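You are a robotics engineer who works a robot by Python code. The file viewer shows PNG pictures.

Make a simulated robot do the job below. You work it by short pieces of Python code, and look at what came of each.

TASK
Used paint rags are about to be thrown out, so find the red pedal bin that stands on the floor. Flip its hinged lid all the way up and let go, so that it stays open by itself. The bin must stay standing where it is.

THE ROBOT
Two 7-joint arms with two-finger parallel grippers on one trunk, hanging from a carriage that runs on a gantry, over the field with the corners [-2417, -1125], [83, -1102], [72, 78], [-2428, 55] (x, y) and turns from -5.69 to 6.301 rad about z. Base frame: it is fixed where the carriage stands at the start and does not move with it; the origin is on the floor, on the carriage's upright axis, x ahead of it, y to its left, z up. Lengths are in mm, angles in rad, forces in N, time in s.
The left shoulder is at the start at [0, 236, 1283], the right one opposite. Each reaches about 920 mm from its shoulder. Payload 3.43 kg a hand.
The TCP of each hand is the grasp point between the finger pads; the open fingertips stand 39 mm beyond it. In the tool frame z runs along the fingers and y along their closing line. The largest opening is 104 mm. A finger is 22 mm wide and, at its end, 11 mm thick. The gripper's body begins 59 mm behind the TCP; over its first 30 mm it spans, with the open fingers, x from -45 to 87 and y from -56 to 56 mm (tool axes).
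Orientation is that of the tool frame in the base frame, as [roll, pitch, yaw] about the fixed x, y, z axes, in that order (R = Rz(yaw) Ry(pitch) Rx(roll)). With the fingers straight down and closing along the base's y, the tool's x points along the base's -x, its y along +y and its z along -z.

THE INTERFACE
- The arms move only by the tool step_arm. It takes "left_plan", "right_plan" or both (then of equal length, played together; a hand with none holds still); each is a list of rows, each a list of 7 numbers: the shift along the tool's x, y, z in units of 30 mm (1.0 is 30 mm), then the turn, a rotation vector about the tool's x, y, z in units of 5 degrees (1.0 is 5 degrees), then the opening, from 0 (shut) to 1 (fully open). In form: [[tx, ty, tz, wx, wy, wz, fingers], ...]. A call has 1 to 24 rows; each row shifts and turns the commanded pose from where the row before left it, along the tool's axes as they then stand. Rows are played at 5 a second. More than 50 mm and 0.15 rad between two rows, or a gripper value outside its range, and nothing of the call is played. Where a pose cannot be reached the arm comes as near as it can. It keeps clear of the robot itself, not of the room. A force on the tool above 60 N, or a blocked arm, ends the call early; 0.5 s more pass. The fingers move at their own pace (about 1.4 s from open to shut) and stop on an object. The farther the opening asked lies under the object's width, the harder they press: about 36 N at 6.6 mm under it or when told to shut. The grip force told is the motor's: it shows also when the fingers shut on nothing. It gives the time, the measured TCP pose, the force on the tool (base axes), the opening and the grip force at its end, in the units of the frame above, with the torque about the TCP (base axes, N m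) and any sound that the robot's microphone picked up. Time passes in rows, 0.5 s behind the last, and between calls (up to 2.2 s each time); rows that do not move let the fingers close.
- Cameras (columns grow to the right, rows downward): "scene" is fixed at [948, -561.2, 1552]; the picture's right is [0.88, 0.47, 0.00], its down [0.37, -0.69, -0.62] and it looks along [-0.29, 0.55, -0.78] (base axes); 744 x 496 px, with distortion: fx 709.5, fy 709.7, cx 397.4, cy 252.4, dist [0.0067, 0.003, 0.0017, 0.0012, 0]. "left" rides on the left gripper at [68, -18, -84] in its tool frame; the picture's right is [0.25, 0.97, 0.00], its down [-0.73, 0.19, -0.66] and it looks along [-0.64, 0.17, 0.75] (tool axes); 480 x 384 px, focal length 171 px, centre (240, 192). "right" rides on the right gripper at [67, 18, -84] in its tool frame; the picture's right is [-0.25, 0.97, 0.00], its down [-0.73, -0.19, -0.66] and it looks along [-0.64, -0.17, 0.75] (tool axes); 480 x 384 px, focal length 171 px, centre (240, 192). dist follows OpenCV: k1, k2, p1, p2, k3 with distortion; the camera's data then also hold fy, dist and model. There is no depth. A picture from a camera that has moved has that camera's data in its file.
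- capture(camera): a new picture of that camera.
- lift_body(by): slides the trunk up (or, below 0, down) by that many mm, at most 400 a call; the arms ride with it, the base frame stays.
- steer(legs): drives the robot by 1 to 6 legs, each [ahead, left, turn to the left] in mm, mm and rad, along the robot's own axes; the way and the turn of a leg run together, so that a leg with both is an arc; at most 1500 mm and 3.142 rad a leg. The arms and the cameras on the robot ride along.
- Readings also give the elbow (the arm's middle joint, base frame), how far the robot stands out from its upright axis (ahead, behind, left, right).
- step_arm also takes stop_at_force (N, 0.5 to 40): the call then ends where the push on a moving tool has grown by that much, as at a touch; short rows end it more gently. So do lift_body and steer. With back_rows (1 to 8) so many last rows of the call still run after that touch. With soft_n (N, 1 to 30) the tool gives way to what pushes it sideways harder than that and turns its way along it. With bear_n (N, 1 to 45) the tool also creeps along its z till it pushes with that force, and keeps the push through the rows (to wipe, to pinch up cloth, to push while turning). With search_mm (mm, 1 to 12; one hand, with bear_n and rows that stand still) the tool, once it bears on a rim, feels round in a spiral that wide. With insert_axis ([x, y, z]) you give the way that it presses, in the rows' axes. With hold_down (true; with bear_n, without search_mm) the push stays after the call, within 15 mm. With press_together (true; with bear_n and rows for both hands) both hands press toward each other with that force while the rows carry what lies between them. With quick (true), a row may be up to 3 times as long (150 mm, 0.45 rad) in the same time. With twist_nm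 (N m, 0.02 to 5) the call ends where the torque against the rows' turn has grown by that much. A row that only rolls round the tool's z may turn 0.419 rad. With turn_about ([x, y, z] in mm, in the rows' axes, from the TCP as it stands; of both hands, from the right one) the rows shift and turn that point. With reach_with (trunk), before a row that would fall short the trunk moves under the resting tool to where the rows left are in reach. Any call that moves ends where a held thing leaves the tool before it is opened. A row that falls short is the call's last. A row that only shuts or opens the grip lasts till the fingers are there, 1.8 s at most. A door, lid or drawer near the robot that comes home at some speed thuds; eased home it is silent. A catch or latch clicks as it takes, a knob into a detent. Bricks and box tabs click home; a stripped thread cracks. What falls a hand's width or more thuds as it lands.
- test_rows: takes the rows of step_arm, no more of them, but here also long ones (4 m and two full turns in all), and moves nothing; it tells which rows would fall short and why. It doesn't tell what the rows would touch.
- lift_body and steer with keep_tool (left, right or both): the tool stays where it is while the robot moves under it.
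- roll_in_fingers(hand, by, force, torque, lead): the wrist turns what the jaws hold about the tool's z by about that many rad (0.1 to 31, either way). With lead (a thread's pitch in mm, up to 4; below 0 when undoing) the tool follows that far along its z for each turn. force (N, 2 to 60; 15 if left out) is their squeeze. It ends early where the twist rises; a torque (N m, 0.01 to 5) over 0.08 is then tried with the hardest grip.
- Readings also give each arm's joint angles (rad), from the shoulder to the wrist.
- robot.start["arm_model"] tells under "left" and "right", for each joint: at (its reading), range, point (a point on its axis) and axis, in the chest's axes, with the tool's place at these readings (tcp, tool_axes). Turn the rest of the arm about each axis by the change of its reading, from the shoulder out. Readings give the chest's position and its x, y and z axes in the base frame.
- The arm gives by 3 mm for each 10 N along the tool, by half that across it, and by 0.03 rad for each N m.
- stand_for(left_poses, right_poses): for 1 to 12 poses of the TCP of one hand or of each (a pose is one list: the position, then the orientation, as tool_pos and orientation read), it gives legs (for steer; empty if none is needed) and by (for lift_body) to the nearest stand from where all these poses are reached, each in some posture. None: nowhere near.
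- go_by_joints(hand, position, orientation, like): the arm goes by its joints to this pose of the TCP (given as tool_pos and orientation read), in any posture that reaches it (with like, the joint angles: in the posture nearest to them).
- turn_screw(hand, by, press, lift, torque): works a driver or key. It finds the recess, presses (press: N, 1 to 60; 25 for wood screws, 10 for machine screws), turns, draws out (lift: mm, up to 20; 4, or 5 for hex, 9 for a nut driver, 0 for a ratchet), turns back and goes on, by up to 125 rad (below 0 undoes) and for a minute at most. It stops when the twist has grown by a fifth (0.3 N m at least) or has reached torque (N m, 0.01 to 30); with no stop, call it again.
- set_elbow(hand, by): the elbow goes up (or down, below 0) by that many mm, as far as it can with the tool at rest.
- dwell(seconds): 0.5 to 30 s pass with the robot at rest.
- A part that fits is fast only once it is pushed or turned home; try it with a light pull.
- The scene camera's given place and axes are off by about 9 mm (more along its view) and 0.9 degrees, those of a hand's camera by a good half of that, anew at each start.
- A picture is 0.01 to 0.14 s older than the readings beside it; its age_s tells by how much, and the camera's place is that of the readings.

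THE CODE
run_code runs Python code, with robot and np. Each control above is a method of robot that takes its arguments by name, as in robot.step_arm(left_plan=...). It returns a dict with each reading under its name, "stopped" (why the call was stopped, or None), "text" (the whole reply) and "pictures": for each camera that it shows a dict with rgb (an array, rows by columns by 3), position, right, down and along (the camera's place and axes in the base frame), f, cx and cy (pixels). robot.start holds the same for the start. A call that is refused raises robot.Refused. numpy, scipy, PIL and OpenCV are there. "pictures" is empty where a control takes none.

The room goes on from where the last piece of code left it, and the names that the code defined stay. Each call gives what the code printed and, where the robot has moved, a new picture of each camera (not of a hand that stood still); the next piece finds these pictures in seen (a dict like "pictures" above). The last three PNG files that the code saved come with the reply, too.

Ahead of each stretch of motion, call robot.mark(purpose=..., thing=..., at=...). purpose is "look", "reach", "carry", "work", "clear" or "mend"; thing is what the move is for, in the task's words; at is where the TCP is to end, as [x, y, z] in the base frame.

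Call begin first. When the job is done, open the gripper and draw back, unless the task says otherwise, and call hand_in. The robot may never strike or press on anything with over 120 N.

Request:
begin()

```text
The code runs in /workdir/runs/start0.
clock: 0.0
left_tool_pos: [456.1, 220.7, 755.2]
left_orientation: [3.141, 0.0, 3.14]
left_contact_force: [0.0, 0.0, 0.0]
left_ft_torque: [0.01, 0.02, 0.01]
left_finger_gap: 103.8
left_gripper_force: 0.0
left_joint angles: [-0.033, 0.119, 0.01, 1.55, 2.443, 2.068, 2.477]
left_elbow: [77.5, 233.9, 967.7]
right_tool_pos: [378.4, -136.0, 800.6]
right_orientation: [-3.14, 0.0, -3.141]
right_contact_force: [0.5, 0.1, 0.3]
right_ft_torque: [0.02, -0.02, 0.05]
right_finger_gap: 104.0
right_gripper_force: 0.0
right_joint angles: [-0.257, -0.246, 0.36, 1.676, 2.337, 2.244, 2.594]
right_elbow: [15.0, -229.9, 970.6]
trunk travel left (down, up): [-296.0, 344.0]
robot x, y, heading: [4.1, 0.4, -0.003]
stands out: [518.0, 112.0, 309.0, 322.0]
chest position: [0.2, -0.4, 1282.8]
chest axes: [[1.0, 0.0, 0.0], [0.0, 1.0, 0.0], [0.0, 0.0, 1.0]]
at 0 s; pictures: scene, right, left
```

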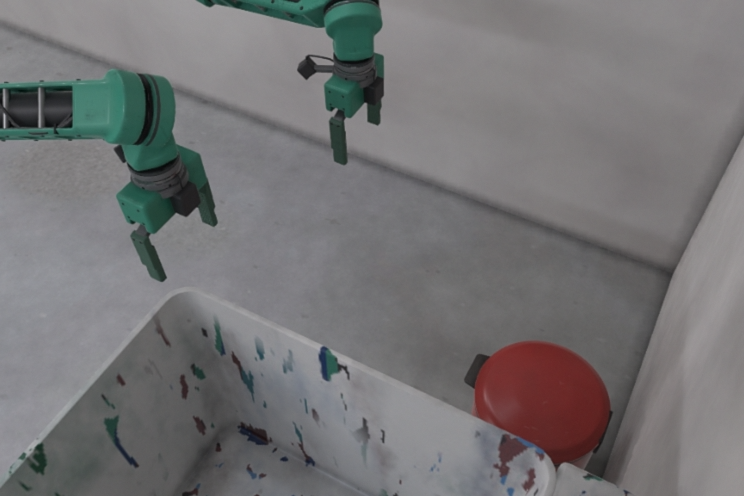

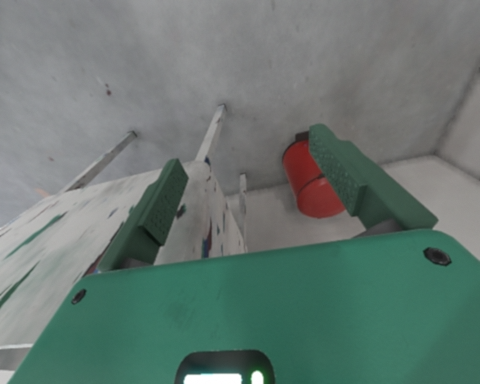

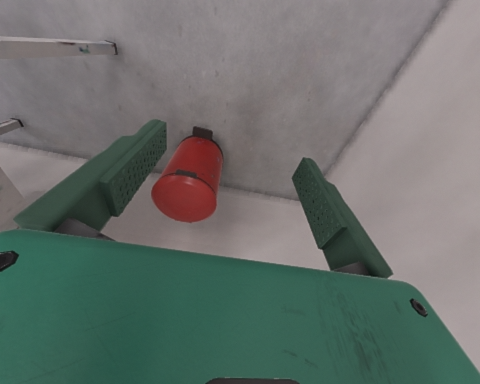

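```python
from PIL import Image
import json
S=robot.start
print(S.keys())
for k,p in S['pictures'].items():
    print(k,{a:b for a,b in p.items() if a!='rgb'})
print(S['arm_model'])
P=S['pictures']
def crop(p,box,s,name):
    im=Image.fromarray(np.array(p['rgb']).astype(np.uint8)).crop(box)
    im=im.resize((im.width*s,im.height*s),Image.LANCZOS); im.save(name)
crop(P['scene'],(440,310,660,496),5,'a.png')
crop(P['left'],(130,110,250,230),8,'b.png')
crop(P['right'],(260,110,380,230),8,'c.png')
```

```text
dict_keys(['stopped', 'text', 'clock', 'left_tool_pos', 'left_orientation', 'left_contact_force', 'left_ft_torque', 'left_finger_gap', 'left_gripper_force', 'left_joint angles', 'left_elbow', 'right_tool_pos', 'right_orientation', 'right_contact_force', 'right_ft_torque', 'right_finger_gap', 'right_gripper_force', 'right_joint angles', 'right_elbow', 'trunk travel left (down, up)', 'robot x, y, heading', 'stands out', 'chest position', 'chest axes', 'pictures', 'arm_model'])
scene {'position': array([ 948. , -561.2, 1552. ]), 'right': array([0.8833, 0.4687, 0.    ]), 'down': array([ 0.3673, -0.6922, -0.6212]), 'along': array([-0.2912,  0.5487, -0.7837]), 'f': 709.5, 'cx': 397.4, 'cy': 252.4, 'fy': 709.7, 'dist': array([0.0067, 0.003 , 0.0017, 0.0012, 0.    ]), 'model': 'radial', 'age_s': 0.079}
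right {'position': array([ 313.9, -117.7,  884.6]), 'right': array([0.2511, 0.968 , 0.0019]), 'down': array([ 0.7293, -0.1905,  0.6571]), 'along': array([ 0.6364, -0.1636, -0.7538]), 'f': 171.3, 'cx': 240.0, 'cy': 192.0, 'age_s': 0.019}
left {'position': array([388. , 202.2, 838.7]), 'right': array([-2.513e-01,  9.679e-01,  8.000e-04]), 'down': array([0.7302, 0.1891, 0.6565]), 'along': array([ 0.6354,  0.1656, -0.7543]), 'f': 171.3, 'cx': 240.0, 'cy': 192.0, 'age_s': 0.047}
{'left': {'at': [-0.03334, 0.11851, 0.01082, 1.54915, 2.44259, 2.06804, 2.47592], 'range': [[-1.8675, 1.8675], [-1.15192, 2.16421], [-0.45379, 1.65806], [0.03491, 2.56563], [-2.86234, 2.86234], [-2.86234, 2.86234], [-3.00197, 3.00197]], 'point': [[0.0, 235.9, 102.8], [0.0, 235.9, 0.0], [19.1, 235.3, -160.5], [77.1, 233.3, -316.1], [200.9, 229.2, -340.4], [455.4, 220.7, -312.9], [455.4, 220.7, -382.9]], 'axis': [[0.0, 0.0, 1.0], [-0.0333, -0.9994, 0.0], [-0.0333, -0.9994, 0.0], [-0.0333, -0.9994, 0.0], [-0.9937, 0.0332, -0.1075], [-0.5347, 0.6811, 0.5002], [0.0, 0.0, 1.0]], 'slides': [False, False, False, False, False, False, False], 'tcp': [455.4, 220.7, -527.4], 'tool_axes': [[-1.0, 0.0001, 0.0], [0.0001, 1.0, 0.0], [0.0, 0.0, -1.0]]}, 'right': {'at': [-0.25726, -0.24557, 0.36024, 1.67621, 2.33682, 2.24537, 2.59373], 'range': [[-1.8675, 1.8675], [-1.15192, 2.16421], [-0.45379, 1.65806], [0.03491, 2.56563], [-2.86234, 2.86234], [-2.86234, 2.86234], [-3.00197, 3.00197]], 'point': [[0.0, -235.9, 102.8], [0.0, -235.9, 0.0], [-38.0, -245.9, -156.8], [15.9, -231.7, -313.2], [137.6, -199.7, -323.5], [379.3, -136.2, -267.5], [379.3, -136.1, -337.5]], 'axis': [[0.0, 0.0, -1.0], [0.2544, -0.9671, 0.0], [0.2544, -0.9671, 0.0], [0.2544, -0.9671, 0.0], [0.9438, 0.2482, 0.2184], [0.4512, 0.7394, -0.4998], [0.0002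, 0.0004, -1.0]], 'slides': [False, False, False, False, False, False, False], 'tcp': [379.3, -136.1, -482.0], 'tool_axes': [[-1.0, 0.0001, -0.0002], [0.0001, 1.0, 0.0004], [0.0002, 0.0004, -1.0]]}}
at 0 s; pictures: a.png, b.png, c.png
```

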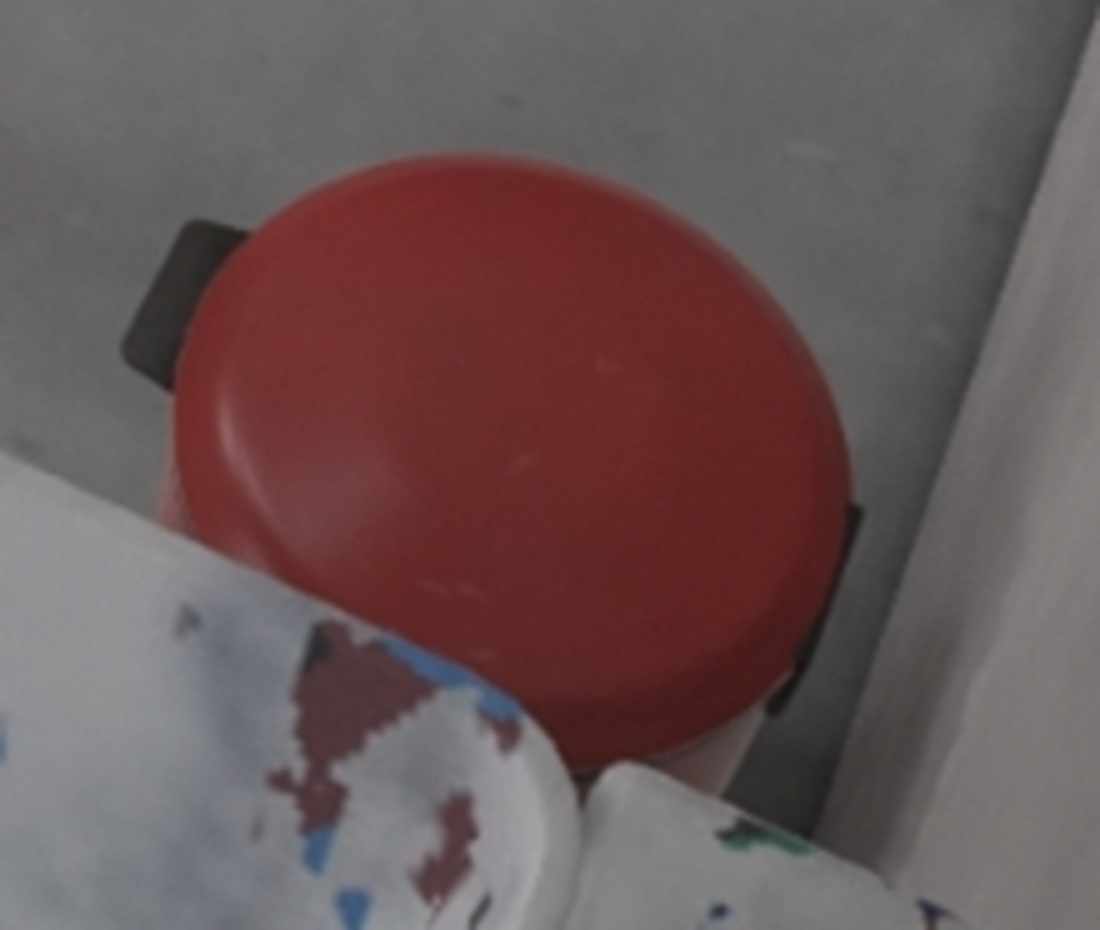

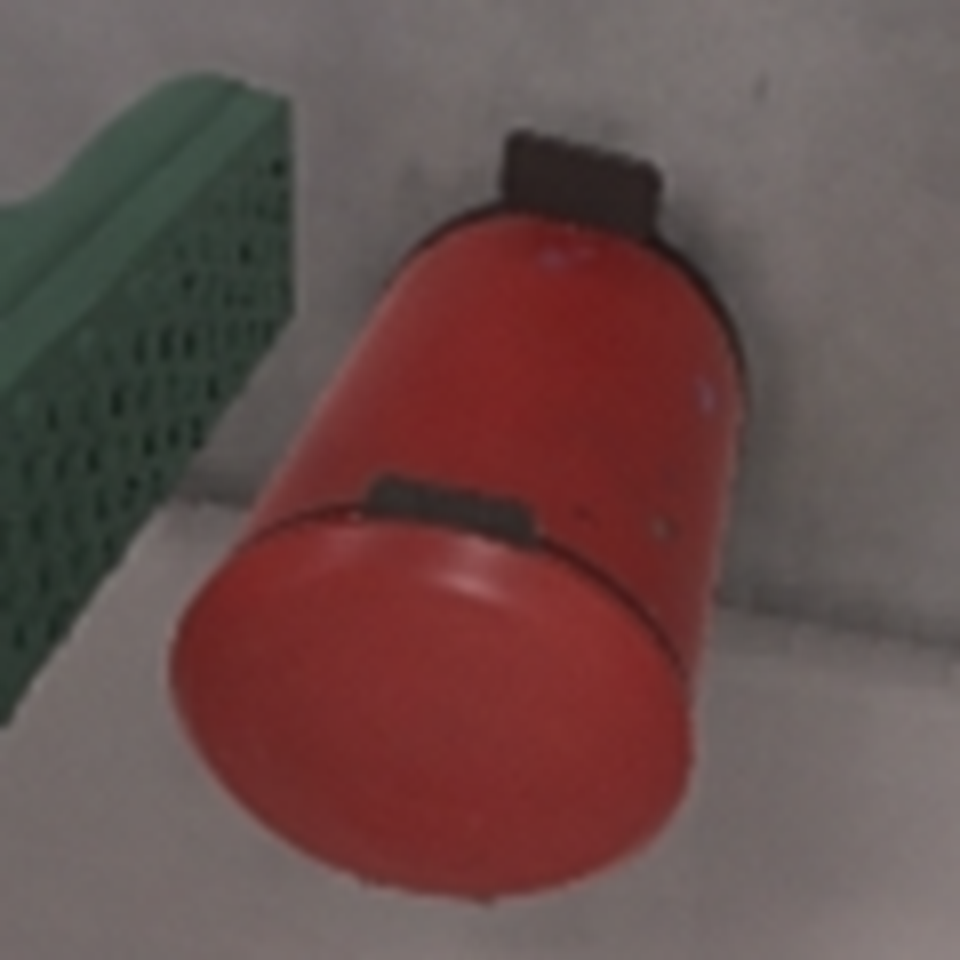

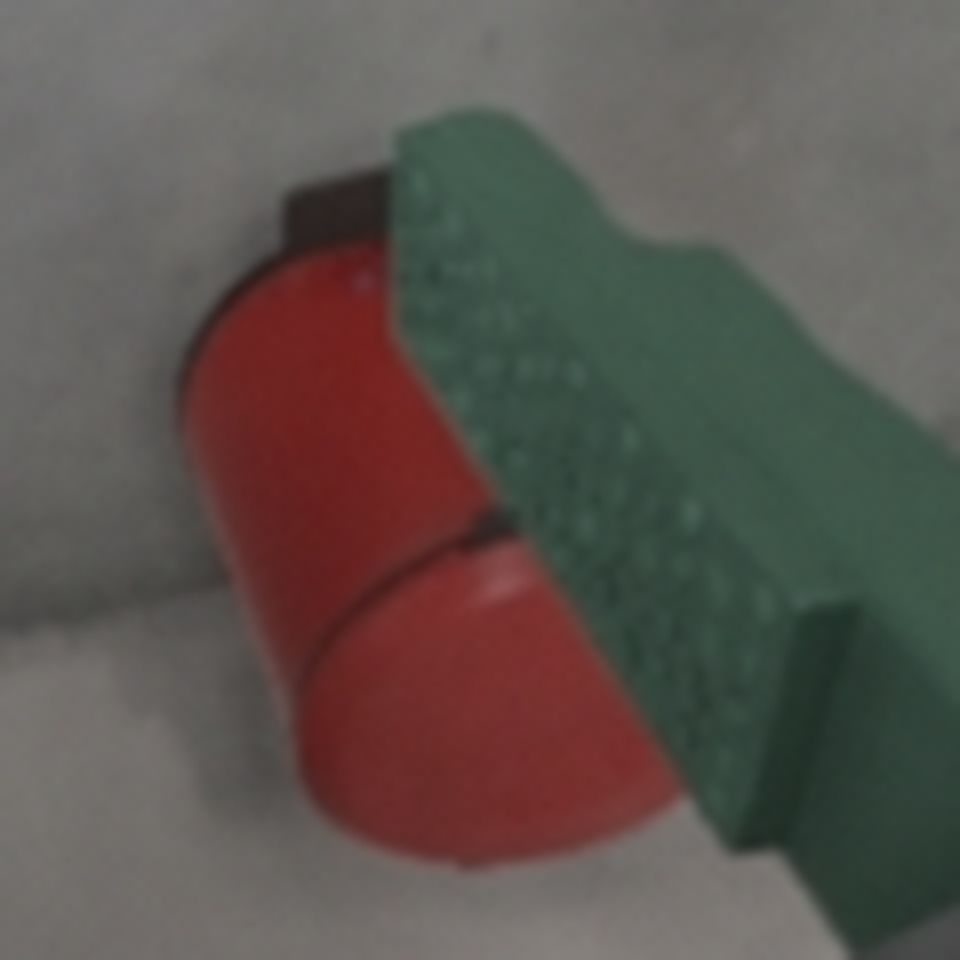

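```python
import cv2
from scipy.spatial.transform import Rotation as Rot
def ray(p,u,v):
    if 'dist' in p:
        K=np.array([[p['f'],0,p['cx']],[0,p['fy'],p['cy']],[0,0,1]])
        x,y=cv2.undistortPoints(np.array([[[u,v]]],float),K,np.array(p['dist']))[0,0]
    else:
        x=(u-p['cx'])/p['f'];y=(v-p['cy'])/p['f']
    d=np.array(p['along'])+x*np.array(p['right'])+y*np.array(p['down'])
    return np.array(p['position'],float),d/np.linalg.norm(d)
def proj(p,X):
    X=np.atleast_2d(X)-p['position']
    z=X@p['along'];x=X@p['right']/z;y=X@p['down']/z
    if 'dist' in p:
        k1,k2,p1,p2,k3=p['dist'];r=x*x+y*y;c=1+k1*r+k2*r*r
        x,y=x*c+2*p1*x*y+p2*(r+2*x*x),y*c+p1*(r+2*y*y)+2*p2*x*y
    return np.c_[x*p['f']+p['cx'],y*p.get('fy',p['f'])+p['cy']]
def tri(*rs):
    A=np.zeros((3,3));b=np.zeros(3)
    for o,d in rs:
        M=np.eye(3)-np.outer(d,d);A+=M;b+=M@o
    X=np.linalg.solve(A,b)
    return X.round(1),[round(float(np.linalg.norm(np.cross(X-o,d))),1) for o,d in rs]
def onz(r,z):
    o,d=r;return (o+d*(z-o[2])/d[2]).round(1)
sc,L,R=P['scene'],P['left'],P['right']
print('tab+y',tri(ray(sc,477.5,353.5),ray(L,196,172.6)))
print('tab-y',tri(ray(sc,463.9,379.5),ray(L,177.6,169.1)))
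print('tab-y',tri(ray(sc,463.9,379.5),ray(L,177.6,169.1),ray(R,260+480/8-.5,110+515/8-.5)))
print('hinge+y',tri(ray(sc,440+860/5-.5,310+507/5-.5),ray(L,130+492/8-.5,110+903/8-.5)))
print('hinge-y',tri(ray(sc,440+778/5-.5,310+705/5-.5),ray(L,130+362/8-.5,110+883/8-.5)))
print('pedal-y',tri(ray(R,260+288/8-.5,110+195/8-.5),ray(L,130+510/8-.5,110+132/8-.5)))
print('corner',onz(ray(sc,672,273),0),onz(ray(R,435,154),0))
print('left wall',onz(ray(sc,400,172),0),onz(ray(sc,10,25),0),onz(ray(L,445,5),0),onz(ray(L,330,170),0))
print('back wall',onz(ray(sc,605,470),0),onz(ray(L,260,192),0),onz(ray(L,50,152),0))
print('legs',onz(ray(L,116,48),0),onz(ray(R,224,105),0),onz(ray(L,20,123),0),onz(ray(R,243,175),0),onz(ray(R,134,133),0))
for z in (700,800,850,900): print(z,onz(ray(sc,185,288),z),onz(ray(sc,545,452),z),onz(ray(sc,0,480),z))
```

```text
tab+y (array([755.8, 138.3, 342.6]), [2.0, 2.0])
tab-y (array([756.5,  75.2, 342.2]), [2.9, 2.9])
tab-y (array([755.8,  77.6, 344.7]), [5.7, 1.0, 5.1])
hinge+y (array([1023. ,  140.2,  351.5]), [3.7, 3.7])
hinge-y (array([1024.5,   63.5,  344.9]), [11.1, 11.1])
pedal-y (array([720.3,  67.2,  43.6]), [1.1, 1.1])
corner [1064.8  813.1    0. ] [1063.5  848.9    0. ]
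left wall [230.8 807.1   0. ] [-1419.4   806.1     0. ] [124.1 839.8   0. ] [797.8 852.4   0. ]
back wall [1073.1  194.5    0. ] [1062.  512.    0.] [1074.5 -676.8    0. ]
legs [ 518.6 -243.2    0. ] [ 511.2 -245.6    0. ] [ 934.1 -746.6    0. ] [ 927.9 -255.7    0. ] [ 521.1 -746.     0. ]
700 [ 386.1 -170.4  700. ] [ 943.5 -159.3  700. ] [ 368.6 -504.   700. ]
800 [ 452.1 -216.3  800. ] [ 944.1 -206.5  800. ] [ 436.6 -510.7  800. ]
850 [ 485.  -239.2  850. ] [ 944.3 -230.1  850. ] [ 470.6 -514.1  850. ]
900 [ 518.  -262.1  900. ] [ 944.6 -253.7  900. ] [ 504.6 -517.4  900. ]
at 0 s; pictures: none, as the robot has not moved
```

```python
from scipy.optimize import least_squares
AM=S['arm_model']
def fk(q,hand='left',pts=False):
    m=AM[hand];Rm=np.eye(3);t=np.zeros(3);ps=[]
    for i in range(7):
        a=np.array(m['axis'][i]);a=a/np.linalg.norm(a);p=np.array(m['point'][i])
        ps.append(Rm@p+t)
        Ri=Rot.from_rotvec(a*(q[i]-m['at'][i])).as_matrix()
        t=t+Rm@(p-Ri@p);Rm=Rm@Ri
    X=Rm@np.array(m['tcp'])+t;Rt=Rm@np.array(m['tool_axes']).T
    return (X,Rt,ps) if pts else (X,Rt)
def ik(X,Rt,stand,q0,hand='left'):
    x,y,h,z=stand;Rz=Rot.from_euler('z',h).as_matrix()
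    Xc=Rz.T@(X-np.array([x,y,z]));Rc=Rz.T@Rt
    rg=np.array(AM[hand]['range'])
    def f(q):
        a,b=fk(q,hand);return np.r_[a-Xc,300*Rot.from_matrix(b@Rc.T).as_rotvec(),0.5*(q-q0)]
    r=least_squares(f,np.clip(q0,rg[:,0]+1e-3,rg[:,1]-1e-3),bounds=(rg[:,0],rg[:,1]))
    return r.x,np.linalg.norm(r.fun[:6])
def Rtool(al,yaw=0):
    a=np.radians(al);z=np.array([np.cos(a),0,-np.sin(a)]);y=np.array([0,1.,0])
    return Rot.from_euler('z',yaw).as_matrix()@np.c_[np.cross(y,z),y,z]
def pose_tip(tip,al):
    Rt=Rtool(al);return np.array(tip)-39*Rt[:,2],Rt
H=np.array([1017,106,345.])
path=[pose_tip([700,106,345],22),pose_tip([768,106,315],22)]+[pose_tip(H+245*np.array([-np.cos(t),0,np.sin(t)]),22) for t in np.radians([0,25,50,75,100])]
print(robot.stand_for(left_poses=[list(X)+list(Rot.from_matrix(Rt).as_euler('xyz')) for X,Rt in path])['text'])
for st in [(65,0,-0.9,1000),(65,30,-1.15,1000),(65,60,-1.4,1000)]:
    q=np.array(AM['left']['at']);print(st)
    q,e=ik(np.array(S['left_tool_pos']),Rtool(90),st[:3]+(1283,),q);print('keep',q.round(2),round(e,1),fk(q,pts=True)[2][3].round())
    for X,Rt in path:
        q,e=ik(X,Rt,st,q);print(X.round(),q.round(2),round(e,1))
Image.fromarray(R['rgb']).resize((1440,1152),Image.LANCZOS).save('a.png')
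Image.fromarray(sc['rgb']).resize((1488,992),Image.LANCZOS).save('b.png')
```

```text
legs: None
by: None
(65, 0, -0.9, 1000)
keep [ 1.24 -0.61 -0.02  2.23  2.51  1.95  2.16] 0.0 [ -51.   86. -285.]
[664. 106. 360.] [ 0.84 -0.28 -0.23  1.73  2.86  0.34  3.  ] 120.4
[732. 106. 330.] [ 0.84 -0.07 -0.23  1.5   2.86  0.31  3.  ] 125.6
[736. 106. 360.] [ 0.84 -0.09 -0.23  1.58  2.86  0.36  3.  ] 114.9
[759. 106. 463.] [ 0.82 -0.12 -0.23  1.83  2.86  0.53  3.  ] 78.0
[823. 106. 547.] [ 0.82  0.02 -0.23  1.85  2.86  0.65  3.  ] 46.7
[917. 106. 596.] [ 0.83  0.29 -0.23  1.65  2.86  0.69  3.  ] 33.5
[1023.  106.  601.] [ 0.84  0.63 -0.23  1.22  2.86  0.62  3.  ] 49.9
(65, 30, -1.15, 1000)
keep [ 1.64 -0.67 -0.04  2.27  2.53  1.9   2.04] 0.0 [  13.   59. -274.]
[664. 106. 360.] [ 1.13 -0.35 -0.23  1.78  2.86  0.3   3.  ] 119.5
[732. 106. 330.] [ 1.13 -0.15 -0.23  1.55  2.86  0.28  3.  ] 123.2
[736. 106. 360.] [ 1.12 -0.18 -0.23  1.65  2.86  0.33  3.  ] 113.0
[759. 106. 463.] [ 1.1  -0.21 -0.23  1.9   2.86  0.51  3.  ] 76.8
[823. 106. 547.] [ 1.1  -0.07 -0.23  1.94  2.86  0.64  3.  ] 44.3
[917. 106. 596.] [ 1.1   0.2  -0.23  1.75  2.86  0.69  3.  ] 28.6
[1023.  106.  601.] [ 1.11  0.53 -0.23  1.36  2.86  0.64  3.  ] 41.0
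(65, 60, -1.4, 1000)
keep [ 1.87 -0.66 -0.08  2.3   2.48  1.9   2.07] 29.4 [  53.   63. -273.]
[664. 106. 360.] [ 1.43 -0.4  -0.23  1.8   2.86  0.26  3.  ] 117.1
[732. 106. 330.] [ 1.43 -0.19 -0.23  1.58  2.86  0.25  3.  ] 120.2
[736. 106. 360.] [ 1.42 -0.22 -0.23  1.67  2.86  0.3   3.  ] 110.4
[759. 106. 463.] [ 1.39 -0.26 -0.23  1.93  2.86  0.48  3.  ] 75.6
[823. 106. 547.] [ 1.38 -0.13 -0.23  1.98  2.86  0.62  3.  ] 43.8
[917. 106. 596.] [ 1.39  0.14 -0.23  1.81  2.86  0.69  3.  ] 27.9
[1023.  106.  601.] [ 1.39  0.47 -0.23  1.43  2.86  0.64  3.  ] 37.5
at 0 s; pictures: scene, a.png, b.png
```

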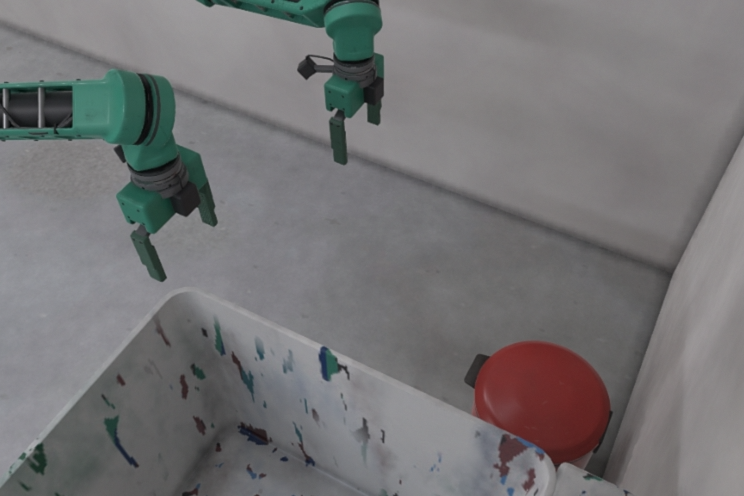

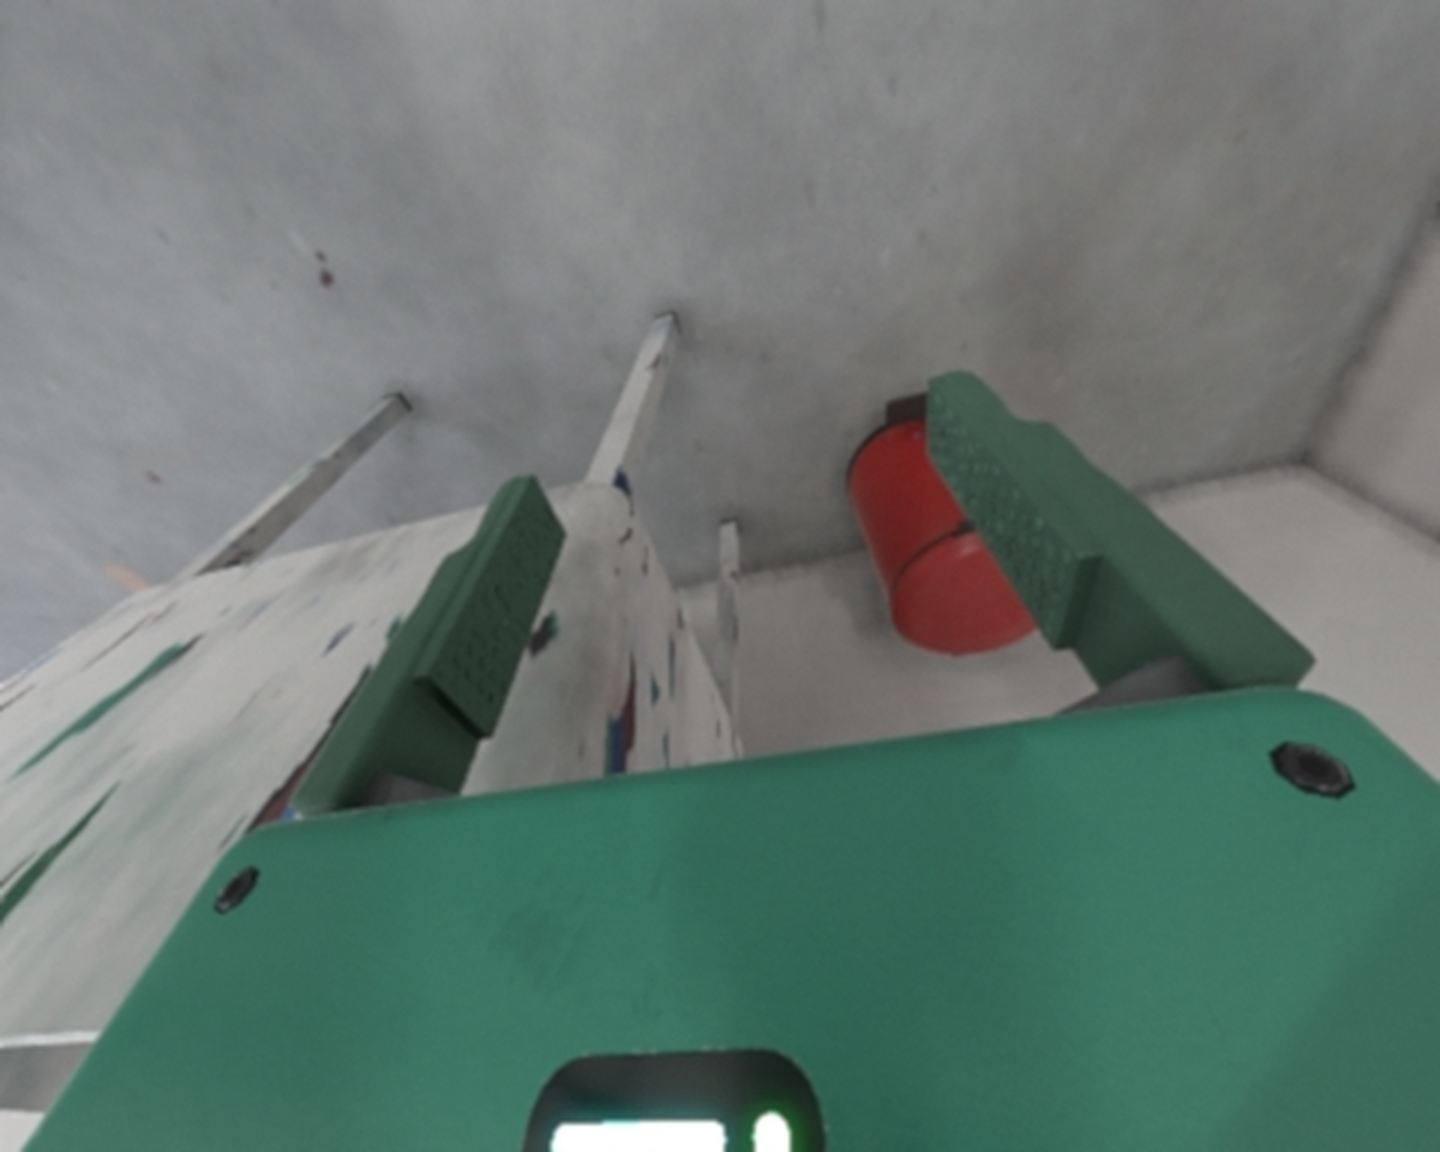

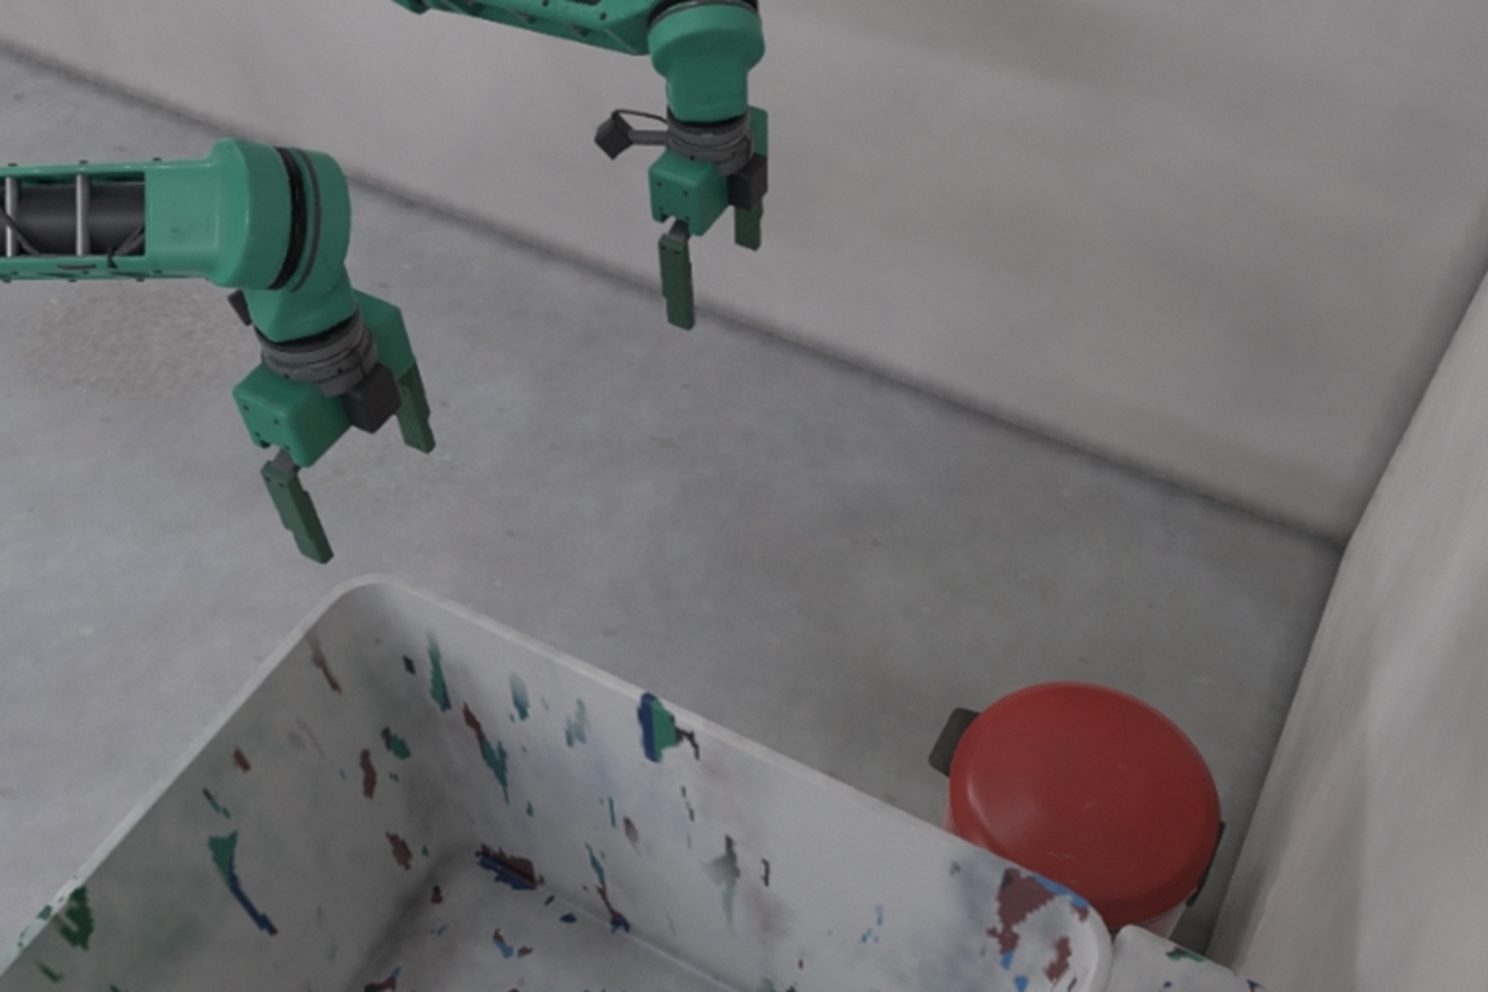

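```python
def mkpath(al0,al1):
    return [pose_tip([715,106,345],al0),pose_tip([768,106,315],al0)]+[pose_tip(H+245*np.array([-np.cos(np.radians(t)),0,np.sin(np.radians(t))]),al0+(al1-al0)*t/100) for t in [0,25,50,75,100]]
for st in [(65,-20,-0.7,990),(65,0,-0.9,990),(65,30,-1.15,990)]:
  for al in [(25,0),(25,20)]:
    print(st,al);q=np.array([0.8,0,0,1.2,0,0.5,0])
    for X,Rt in mkpath(*al):
        q,e=ik(X,Rt,st,q);print(X.round(),q.round(2),round(e,1))
for al in [(25,0),(25,20),(45,30)]:
  for X,Rt in mkpath(*al):
    print(al,X.round(),robot.stand_for(left_poses=[list(X)+list(Rot.from_matrix(Rt).as_euler('xyz'))])['text'].replace('\n',' '))
```

```text
(65, -20, -0.7, 990) (25, 0)
[680. 106. 361.] [ 0.5  -0.52  0.7   0.79  0.78  0.28 -0.82] 0.0
[733. 106. 331.] [ 0.53 -0.16  0.42  0.64  0.53  0.31 -0.6 ] 0.0
[737. 106. 361.] [ 0.53 -0.31  0.65  0.63  0.7   0.25 -0.74] 0.0
[758. 106. 461.] [ 0.54 -0.57  1.05  0.65  0.86  0.22 -0.91] 0.0
[821. 106. 541.] [ 0.56 -0.48  1.14  0.6   0.89  0.19 -0.95] 0.0
[915. 106. 586.] [ 0.59 -0.04  0.77  0.6   0.68  0.19 -0.76] 0.0
[1021.  106.  586.] [ 0.61  0.97 -0.23  0.33  0.05  0.57 -0.31] 9.3
(65, -20, -0.7, 990) (25, 20)
[680. 106. 361.] [ 0.5  -0.52  0.7   0.79  0.78  0.28 -0.82] 0.0
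[733. 106. 331.] [ 0.53 -0.16  0.42  0.64  0.53  0.31 -0.6 ] 0.0
[737. 106. 361.] [ 0.53 -0.31  0.65  0.63  0.7   0.25 -0.74] 0.0
[759. 106. 464.] [ 0.54 -0.65  1.39  0.32  0.96  0.19 -0.99] 0.0
[823. 106. 548.] [ 0.57 -0.52  1.65  0.03  1.42  0.14 -1.44] 0.0
[917. 106. 596.] [ 0.59 -0.08  1.34  0.03  2.26  0.16 -2.31] 0.0
[1023.  106.  600.] [ 0.61  0.64  0.44  0.21  2.17  0.12 -2.21] 0.0
(65, 0, -0.9, 990) (25, 0)
[680. 106. 361.] [ 0.73 -0.59  0.6   0.97  0.73  0.25 -0.77] 0.0
[733. 106. 331.] [ 0.76 -0.27  0.39  0.81  0.49  0.28 -0.56] 0.0
[737. 106. 361.] [ 0.76 -0.42  0.61  0.8   0.67  0.22 -0.71] 0.0
[758. 106. 461.] [ 0.77 -0.69  1.    0.83  0.84  0.19 -0.88] 0.0
[821. 106. 541.] [ 0.79 -0.63  1.13  0.76  0.88  0.16 -0.93] 0.0
[915. 106. 586.] [ 0.81 -0.2   0.82  0.75  0.73  0.15 -0.79] 0.0
[1021.  106.  586.] [ 0.83  0.53  0.24  0.42  0.08  0.45 -0.29] 0.0
(65, 0, -0.9, 990) (25, 20)
[680. 106. 361.] [ 0.73 -0.59  0.6   0.97  0.73  0.25 -0.77] 0.0
[733. 106. 331.] [ 0.76 -0.27  0.39  0.81  0.49  0.28 -0.56] 0.0
[737. 106. 361.] [ 0.76 -0.42  0.61  0.8   0.67  0.22 -0.71] 0.0
[759. 106. 464.] [ 0.77 -0.81  1.38  0.5   0.94  0.16 -0.97] 0.0
[823. 106. 548.] [ 0.79 -0.75  1.66  0.29  1.76  0.12 -1.77] 0.0
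[917. 106. 596.] [ 0.81 -0.29  1.53  0.03  2.31  0.13 -2.35] 0.0
[1023.  106.  600.] [ 0.83  0.37  0.84  0.08  2.28  0.1  -2.31] 0.0
(65, 30, -1.15, 990) (25, 0)
[680. 106. 361.] [ 1.05 -0.56  0.31  1.25  0.55  0.19 -0.59] 0.0
[733. 106. 331.] [ 1.07 -0.3   0.19  1.06  0.32  0.22 -0.4 ] 0.0
[737. 106. 361.] [ 1.07 -0.44  0.39  1.07  0.53  0.15 -0.57] 0.0
[758. 106. 461.] [ 1.08 -0.74  0.83  1.07  0.72  0.12 -0.75] 0.0
[821. 106. 541.] [ 1.09 -0.72  1.04  0.97  0.78  0.1  -0.81] 0.0
[915. 106. 586.] [ 1.1  -0.31  0.78  0.94  0.68  0.09 -0.72] 0.0
[1021.  106.  586.] [ 1.11  0.29  0.39  0.59  0.04  0.35 -0.21] 0.0
(65, 30, -1.15, 990) (25, 20)
[680. 106. 361.] [ 1.05 -0.56  0.31  1.25  0.55  0.19 -0.59] 0.0
[733. 106. 331.] [ 1.07 -0.3   0.19  1.06  0.32  0.22 -0.4 ] 0.0
[737. 106. 361.] [ 1.07 -0.44  0.39  1.07  0.53  0.15 -0.57] 0.0
[759. 106. 464.] [ 1.08 -0.93  1.31  0.71  0.8   0.1  -0.82] 0.0
[823. 106. 548.] [ 1.09 -0.93  1.66  0.48  2.09  0.07 -2.11] 0.1
[917. 106. 596.] [ 1.1  -0.49  1.66  0.11  2.6   0.1  -2.64] 0.0
[1023.  106.  600.] [ 1.11  0.16  1.09  0.03  2.61  0.08 -2.64] 0.0
(25, 0) [680. 106. 361.] legs: [[72.3, -2.8, 0.0], [0.0, 0.0, -1.047]] by: -200.0
(25, 0) [733. 106. 331.] legs: None by: None
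(25, 0) [737. 106. 361.] legs: None by: None
(25, 0) [758. 106. 461.] legs: [[72.4, -10.5, 0.0], [0.0, 0.0, -1.047]] by: -200.0
(25, 0) [821. 106. 541.] legs: [[72.4, -10.5, 0.0], [0.0, 0.0, -1.047]] by: -200.0
(25, 0) [915. 106. 586.] legs: [[72.4, -10.5, 0.0], [0.0, 0.0, -1.047]] by: -200.0
(25, 0) [1021.  106.  586.] legs: None by: None
(25, 20) [680. 106. 361.] legs: [[72.3, -2.8, 0.0], [0.0, 0.0, -1.047]] by: -200.0
(25, 20) [733. 106. 331.] legs: None by: None
(25, 20) [737. 106. 361.] legs: None by: None
(25, 20) [759. 106. 464.] legs: [[72.4, -10.5, 0.0], [0.0, 0.0, -1.047]] by: -200.0
(25, 20) [823. 106. 548.] legs: [[72.4, -10.5, 0.0], [0.0, 0.0, -1.047]] by: -200.0
(25, 20) [917. 106. 596.] legs: [[72.4, -10.5, 0.0], [0.0, 0.0, -1.047]] by: -200.0
(25, 20) [1023.  106.  600.] legs: [[71.6, 68.7, 0.0], [0.0, 0.0, -1.571]] by: -200.0
(45, 30) [687. 106. 373.] legs: [[72.4, -10.5, 0.0], [0.0, 0.0, -1.047]] by: -200.0
(45, 30) [740. 106. 343.] legs: [[72.4, -10.5, 0.0], [0.0, 0.0, -1.047]] by: -200.0
(45, 30) [744. 106. 373.] legs: [[72.4, -10.5, 0.0], [0.0, 0.0, -1.047]] by: -200.0
(45, 30) [766. 106. 474.] legs: [[72.4, -10.5, 0.0], [0.0, 0.0, -1.047]] by: -200.0
(45, 30) [829. 106. 556.] legs: [[72.3, -2.8, 0.0], [0.0, 0.0, -1.047]] by: -200.0
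(45, 30) [921. 106. 603.] legs: [[72.4, -10.5, 0.0], [0.0, 0.0, -1.047]] by: -200.0
(45, 30) [1026.  106.  606.] legs: [[71.6, 68.7, 0.0], [0.0, 0.0, -1.571]] by: -200.0
at 0 s; pictures: scene
```

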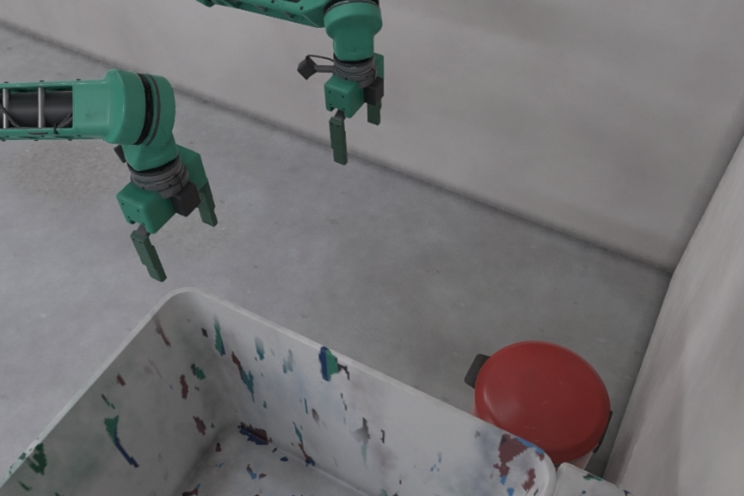

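```python
from scipy.spatial.transform import Slerp
def cur(r): return np.array(r['left_tool_pos'],float),Rot.from_euler('xyz',r['left_orientation']).as_matrix()
def rows(p0,poses,g):
    out=[];X0,R0=p0
    for i,(X,Rt) in enumerate(poses):
        gi=g[i] if hasattr(g,'__len__') else g
        out.append([float(v) for v in np.r_[R0.T@(X-X0)/30,np.degrees(Rot.from_matrix(R0.T@Rt).as_rotvec())/5,gi]]);X0,R0=X,Rt
    return out
# sink front rim
o,d1=ray(sc,160,300);_,d2=ray(sc,5,470);n=np.cross(d1,d2)
for uv in [(5,347),(5,365)]:
    o2,d=ray(R,*uv);print('rim',o2+d*((o-o2)@n)/(d@n))
YAW=np.radians(8)
def approach(p0,Xe,n=16):
    X0,R0=p0;ps=[]
    for i in range(1,n+1):
        u=i/n;s=0.5*u+0.5*(3*u*u-2*u**3)
        Rt=Rot.from_euler('z',YAW*s).as_matrix()@Rtool(90+(20-90)*s)@Rot.from_euler('x',-np.radians(16)*np.sin(np.pi*s)).as_matrix()
        ps.append((X0+(Xe-X0)*np.array([s,s**2,s]),Rt))
    return ps
p0=cur(S);ps=approach(p0,np.array([640,125,745.]))
q=np.array(AM['left']['at'])
for X,Rt in ps:
    q,e=ik(X,Rt,(0,0,0,1283),q);print(X.round(),q.round(2),round(e,1),fk(q,pts=True)[2][5].round())
print(robot.test_rows(left_plan=rows(p0,ps,1.0))['text'])
for t in (.33,.66,1):
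    q,e=ik(X,Rt,(68*t,68*t,-1.1*t,1283),q);print('keep',q.round(2),round(e,1),fk(q,pts=True)[2][3].round())
def pose_tip(tip,al,yaw=YAW):
    Rt=Rtool(al,yaw);return np.array(tip)-39*Rt[:,2],Rt
for X,Rt in mkpath(20,10):
    q,e=ik(X,Rt,(68,68,-1.1,993),q);print(X.round(),q.round(2),round(e,1))
```

```text
rim [ 473.41091435 -396.54828039  857.47949979]
rim [ 481.67726765 -392.40998049  869.46354771]
[463. 221. 755.] [-0.05  0.12  0.01  1.56  2.44  2.    2.53] 0.0 [ 453.  214. -314.]
[472. 220. 754.] [-0.07  0.11 -0.    1.57  2.44  1.92  2.6 ] 0.0 [ 450.  204. -316.]
[482. 219. 754.] [-0.1   0.1  -0.01  1.57  2.43  1.83  2.69] 0.0 [ 446.  193. -319.]
[493. 217. 753.] [-0.13  0.1  -0.02  1.57  2.41  1.73  2.79] 0.0 [ 443.  180. -325.]
[506. 214. 752.] [-0.16  0.11 -0.03  1.56  2.38  1.62  2.91] 0.0 [ 439.  166. -332.]
[520. 209. 752.] [-0.18  0.21 -0.23  1.64  2.35  1.53  3.  ] 5.7 [ 438.  156. -338.]
[534. 204. 751.] [-0.17  0.21 -0.23  1.65  2.37  1.47  3.  ] 29.5 [ 441.  159. -334.]
[548. 197. 750.] [-0.16  0.22 -0.23  1.65  2.41  1.4   3.  ] 52.2 [ 443.  165. -332.]
[562. 189. 749.] [-0.14  0.21 -0.23  1.64  2.48  1.28  3.  ] 72.4 [ 444.  174. -335.]
[576. 180. 749.] [-0.11  0.21 -0.23  1.63  2.59  1.13  3.  ] 88.5 [ 442.  186. -344.]
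[590. 170. 748.] [-0.08  0.2  -0.23  1.59  2.74  0.92  3.  ] 99.0 [ 439.  199. -363.]
[603. 160. 747.] [-0.07  0.2  -0.23  1.54  2.86  0.74  3.  ] 103.5 [ 438.  204. -381.]
[614. 150. 746.] [-0.09  0.22 -0.23  1.52  2.86  0.69  3.  ] 107.8 [ 442.  196. -382.]
[625. 140. 746.] [-0.11  0.23 -0.23  1.5   2.86  0.64  3.  ] 113.3 [ 446.  188. -382.]
[633. 132. 745.] [-0.12  0.25 -0.23  1.47  2.86  0.59  3.  ] 118.9 [ 450.  181. -384.]
[640. 125. 745.] [-0.13  0.26 -0.23  1.46  2.86  0.55  3.  ] 123.9 [ 452.  175. -385.]
left hand would fall short: row 7, 8, 9, 10, 11, 12, 13, 14, 15, 16 (row 7: joint 7 at its end (1 is at the shoulder); short by 15.0 mm and 0.087 rad; another posture of the arm reaches the last pose; with reach_with the robot looks for a place from which the rows are in reach)
keep [ 0.21 -0.03 -0.23  1.76  2.86  0.58  3.  ] 127.6 [  -9.  234. -328.]
keep [ 0.6  -0.29 -0.23  1.99  2.86  0.56  3.  ] 129.0 [ -78.  183. -314.]
keep [ 1.06 -0.51 -0.23  2.14  2.86  0.48  3.  ] 122.9 [ -79.   96. -285.]
[679. 101. 358.] [ 1.03 -0.31 -0.23  1.8   2.86  0.38  3.  ] 153.8
[732. 101. 328.] [ 1.03 -0.15 -0.23  1.61  2.86  0.36  3.  ] 158.0
[736. 101. 358.] [ 1.02 -0.17 -0.23  1.69  2.86  0.41  3.  ] 147.9
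[758. 101. 460.] [ 1.01 -0.2  -0.23  1.92  2.86  0.51  3.  ] 121.0
[822. 101. 543.] [ 1.   -0.07 -0.23  1.95  2.86  0.59  3.  ] 98.5
[916. 101. 590.] [ 1.01  0.18 -0.23  1.77  2.86  0.59  3.  ] 89.6
[1022.  101.  593.] [ 1.01  0.48 -0.23  1.41  2.86  0.51  3.  ] 102.7
at 0 s; pictures: scene
```

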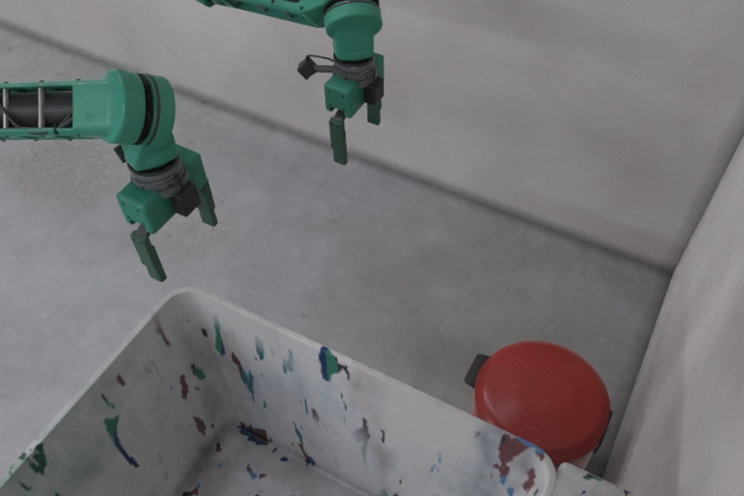

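```python
FL=np.diag([-1.,-1,1])
def pose_tip(tip,al,yaw=YAW):
    Rt=Rtool(al,yaw)@FL;return np.array(tip,float)-39*Rt[:,2],Rt
q0=np.array(AM['left']['at'])
Xe,Re=pose_tip([675,115,725],18)
qe,e=ik(Xe,Re,(0,0,0,1283),np.array([-.3,.2,0,1.0,1.1,.5,2.0]));print(qe.round(2),e)
def swing(p0,Xe,Re,q0,qe,n=24):
    us=np.linspace(0,1,201);Rs=[fk(q0+(qe-q0)*u)[1] for u in us]
    c=np.r_[0,np.cumsum([Rot.from_matrix(a.T@b).magnitude() for a,b in zip(Rs,Rs[1:])])];print('turn',c[-1])
    out=[]
    for i in range(1,n+1):
        u=np.interp(c[-1]*i/n,c,us);X,Rt=fk(q0+(qe-q0)*u)
        X=X+(p0[0]-fk(q0)[0])*(1-u)+(Xe-fk(qe)[0])*u
        Xl=p0[0]+(Xe-p0[0])*u
        out.append((0.3*X+0.7*Xl,Rt))
    return out
ps=swing(p0,Xe,Re,q0,qe);q=q0
for X,Rt in ps:
    q,e=ik(X,Rt,(0,0,0,1283),q);print(X.round(),q.round(2),round(e,1),fk(q,pts=True)[2][5].round())
print(robot.test_rows(left_plan=rows(p0,ps,1.0))['text'])
for t in (.33,.66,1):
    q,e=ik(X,Rt,(68*t,68*t,-1.1*t,1283),q);print('keep',q.round(2),round(e,1),fk(q,pts=True)[2][3].round())
for X,Rt in mkpath(20,10):
    q,e=ik(X,Rt,(68,68,-1.1,993),q);print(X.round(),q.round(2),round(e,1))
```

```text
[-0.34  0.28  0.04  0.85  1.33  0.53  1.71] 0.0016504727243838622
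turn 3.05257447389811
[465. 221. 752.] [-0.08  0.13  0.    1.53  2.38  2.01  2.46] 0.0 [ 458.  201. -317.]
[473. 221. 750.] [-0.11  0.15 -0.    1.5   2.31  1.96  2.43] 0.0 [ 460.  183. -322.]
[482. 220. 748.] [-0.15  0.16 -0.01  1.48  2.25  1.91  2.41] 0.0 [ 461.  165. -328.]
[490. 220. 747.] [-0.19  0.18 -0.02  1.45  2.19  1.86  2.38] 0.0 [ 462.  149. -335.]
[499. 219. 746.] [-0.22  0.19 -0.03  1.42  2.13  1.81  2.35] 0.0 [ 461.  133. -343.]
[508. 217. 746.] [-0.25  0.21 -0.04  1.39  2.08  1.76  2.32] 0.0 [ 461.  119. -352.]
[516. 215. 746.] [-0.27  0.23 -0.05  1.36  2.02  1.71  2.29] 0.0 [ 459.  107. -361.]
[525. 212. 746.] [-0.3   0.24 -0.06  1.32  1.97  1.65  2.26] 0.0 [ 457.   95. -370.]
[533. 209. 746.] [-0.32  0.26 -0.07  1.29  1.92  1.6   2.23] 0.0 [ 455.   86. -380.]
[542. 206. 747.] [-0.34  0.27 -0.08  1.26  1.87  1.54  2.2 ] 0.0 [ 453.   77. -390.]
[550. 201. 747.] [-0.35  0.28 -0.09  1.23  1.82  1.48  2.17] 0.0 [ 450.   70. -399.]
[559. 197. 747.] [-0.37  0.29 -0.1   1.2   1.78  1.42  2.14] 0.0 [ 447.   64. -409.]
[567. 192. 748.] [-0.38  0.3  -0.11  1.17  1.73  1.36  2.11] 0.0 [ 444.   60. -418.]
[575. 186. 748.] [-0.38  0.31 -0.12  1.15  1.69  1.29  2.08] 0.0 [ 442.   57. -427.]
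[583. 180. 748.] [-0.39  0.32 -0.13  1.12  1.65  1.23  2.04] 0.0 [ 439.   55. -436.]
[590. 173. 748.] [-0.39  0.33 -0.14  1.1   1.61  1.16  2.01] 0.0 [ 437.   55. -443.]
[598. 166. 747.] [-0.39  0.34 -0.15  1.08  1.57  1.09  1.97] 0.0 [ 434.   56. -451.]
[604. 159. 747.] [-0.39  0.34 -0.15  1.06  1.53  1.02  1.94] 0.0 [ 433.   57. -457.]
[611. 151. 746.] [-0.39  0.35 -0.16  1.04  1.49  0.94  1.9 ] 0.0 [ 432.   60. -463.]
[617. 143. 745.] [-0.38  0.36 -0.16  1.03  1.46  0.86  1.86] 0.0 [ 431.   63. -468.]
[623. 135. 743.] [-0.37  0.36 -0.17  1.01  1.43  0.78  1.82] 0.0 [ 431.   67. -472.]
[629. 127. 742.] [-0.36  0.37 -0.17  1.    1.4   0.7   1.78] 0.0 [ 432.   71. -476.]
[634. 118. 739.] [-0.35  0.37 -0.18  0.99  1.37  0.62  1.74] 0.0 [ 434.   76. -478.]
[638. 110. 737.] [-0.34  0.38 -0.18  0.98  1.35  0.53  1.69] 0.0 [ 436.   81. -480.]
every row is in reach
keep [-0.09  0.02 -0.14  1.37  1.49  0.66  1.5 ] 0.0 [  21.  234. -327.]
keep [ 0.19 -0.26 -0.14  1.63  1.46  0.74  1.52] 0.0 [ -69.  223. -320.]
keep [ 0.57 -0.49 -0.17  1.82  1.35  0.74  1.66] 0.0 [-123.  158. -293.]
[679. 101. 358.] [ 0.63 -0.21 -0.23  1.41  1.13  0.69  1.94] 0.0
[732. 101. 328.] [ 0.72  0.02 -0.25  1.13  0.93  0.64  2.14] 0.0
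[736. 101. 358.] [ 0.72 -0.07 -0.21  1.28  1.1   0.59  1.97] 0.0
[758. 101. 460.] [ 0.75 -0.25 -0.07  1.59  1.52  0.55  1.49] 0.0
[822. 101. 543.] [ 0.8  -0.2   0.06  1.62  1.85  0.53  1.1 ] 0.0
[916. 101. 590.] [0.86 0.04 0.1  1.42 1.98 0.5  0.96] 0.0
[1022.  101.  593.] [ 0.91  0.48 -0.06  1.01  1.62  0.38  1.38] 0.0
at 0 s; pictures: scene
```

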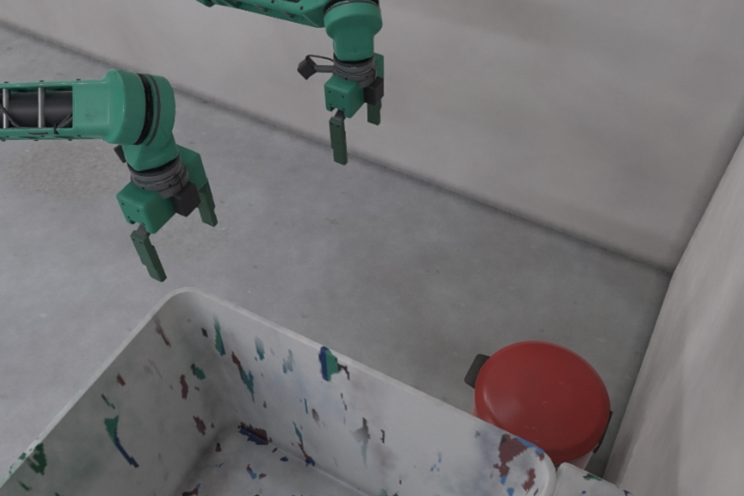

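```python
Xe,Re=pose_tip([680,140,720],18)
qe,e=ik(Xe,Re,(0,0,0,1283),qe)
ps=swing(p0,Xe,Re,q0,qe);pl=rows(p0,ps,1.0)
t=robot.test_rows(left_plan=pl)['text'];print(t)
assert 'every row' in t
robot.mark(purpose='reach',thing='lid of the red pedal bin',at=[float(v) for v in Xe])
r1=robot.step_arm(left_plan=pl);print(r1['text'])
```

```text
turn 3.060159355420533
every row is in reach
clock: 5.3
left_tool_pos: [641.7, 135.8, 732.7]
left_orientation: [-3.138, -1.257, 0.139]
left_contact_force: [0.0, 0.1, 0.0]
left_ft_torque: [0.01, 0.0, -0.02]
left_finger_gap: 103.8
left_gripper_force: 0.1
left_joint angles: [-0.286, 0.36, -0.145, 0.951, 1.309, 0.476, 1.744]
left_elbow: [122.8, 201.1, 982.6]
right_tool_pos: [378.5, -136.0, 800.6]
right_orientation: [-3.14, 0.0, -3.141]
right_contact_force: [-0.6, -0.2, 0.8]
right_ft_torque: [0.0, -0.01, 0.0]
right_finger_gap: 104.0
right_gripper_force: 0.0
right_joint angles: [-0.257, -0.246, 0.36, 1.676, 2.337, 2.244, 2.594]
right_elbow: [15.0, -229.9, 970.6]
left joints allow a turn about the tool's z of: [5.236, -1.222]
trunk travel left (down, up): [-296.0, 344.0]
robot x, y, heading: [4.1, 0.4, -0.003]
stands out: [692.0, 112.0, 324.0, 322.0]
chest position: [0.2, -0.4, 1282.8]
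chest axes: [[1.0, 0.0, 0.0], [0.0, 1.0, 0.0], [0.0, 0.0, 1.0]]
at 5 s; pictures: scene, left
```

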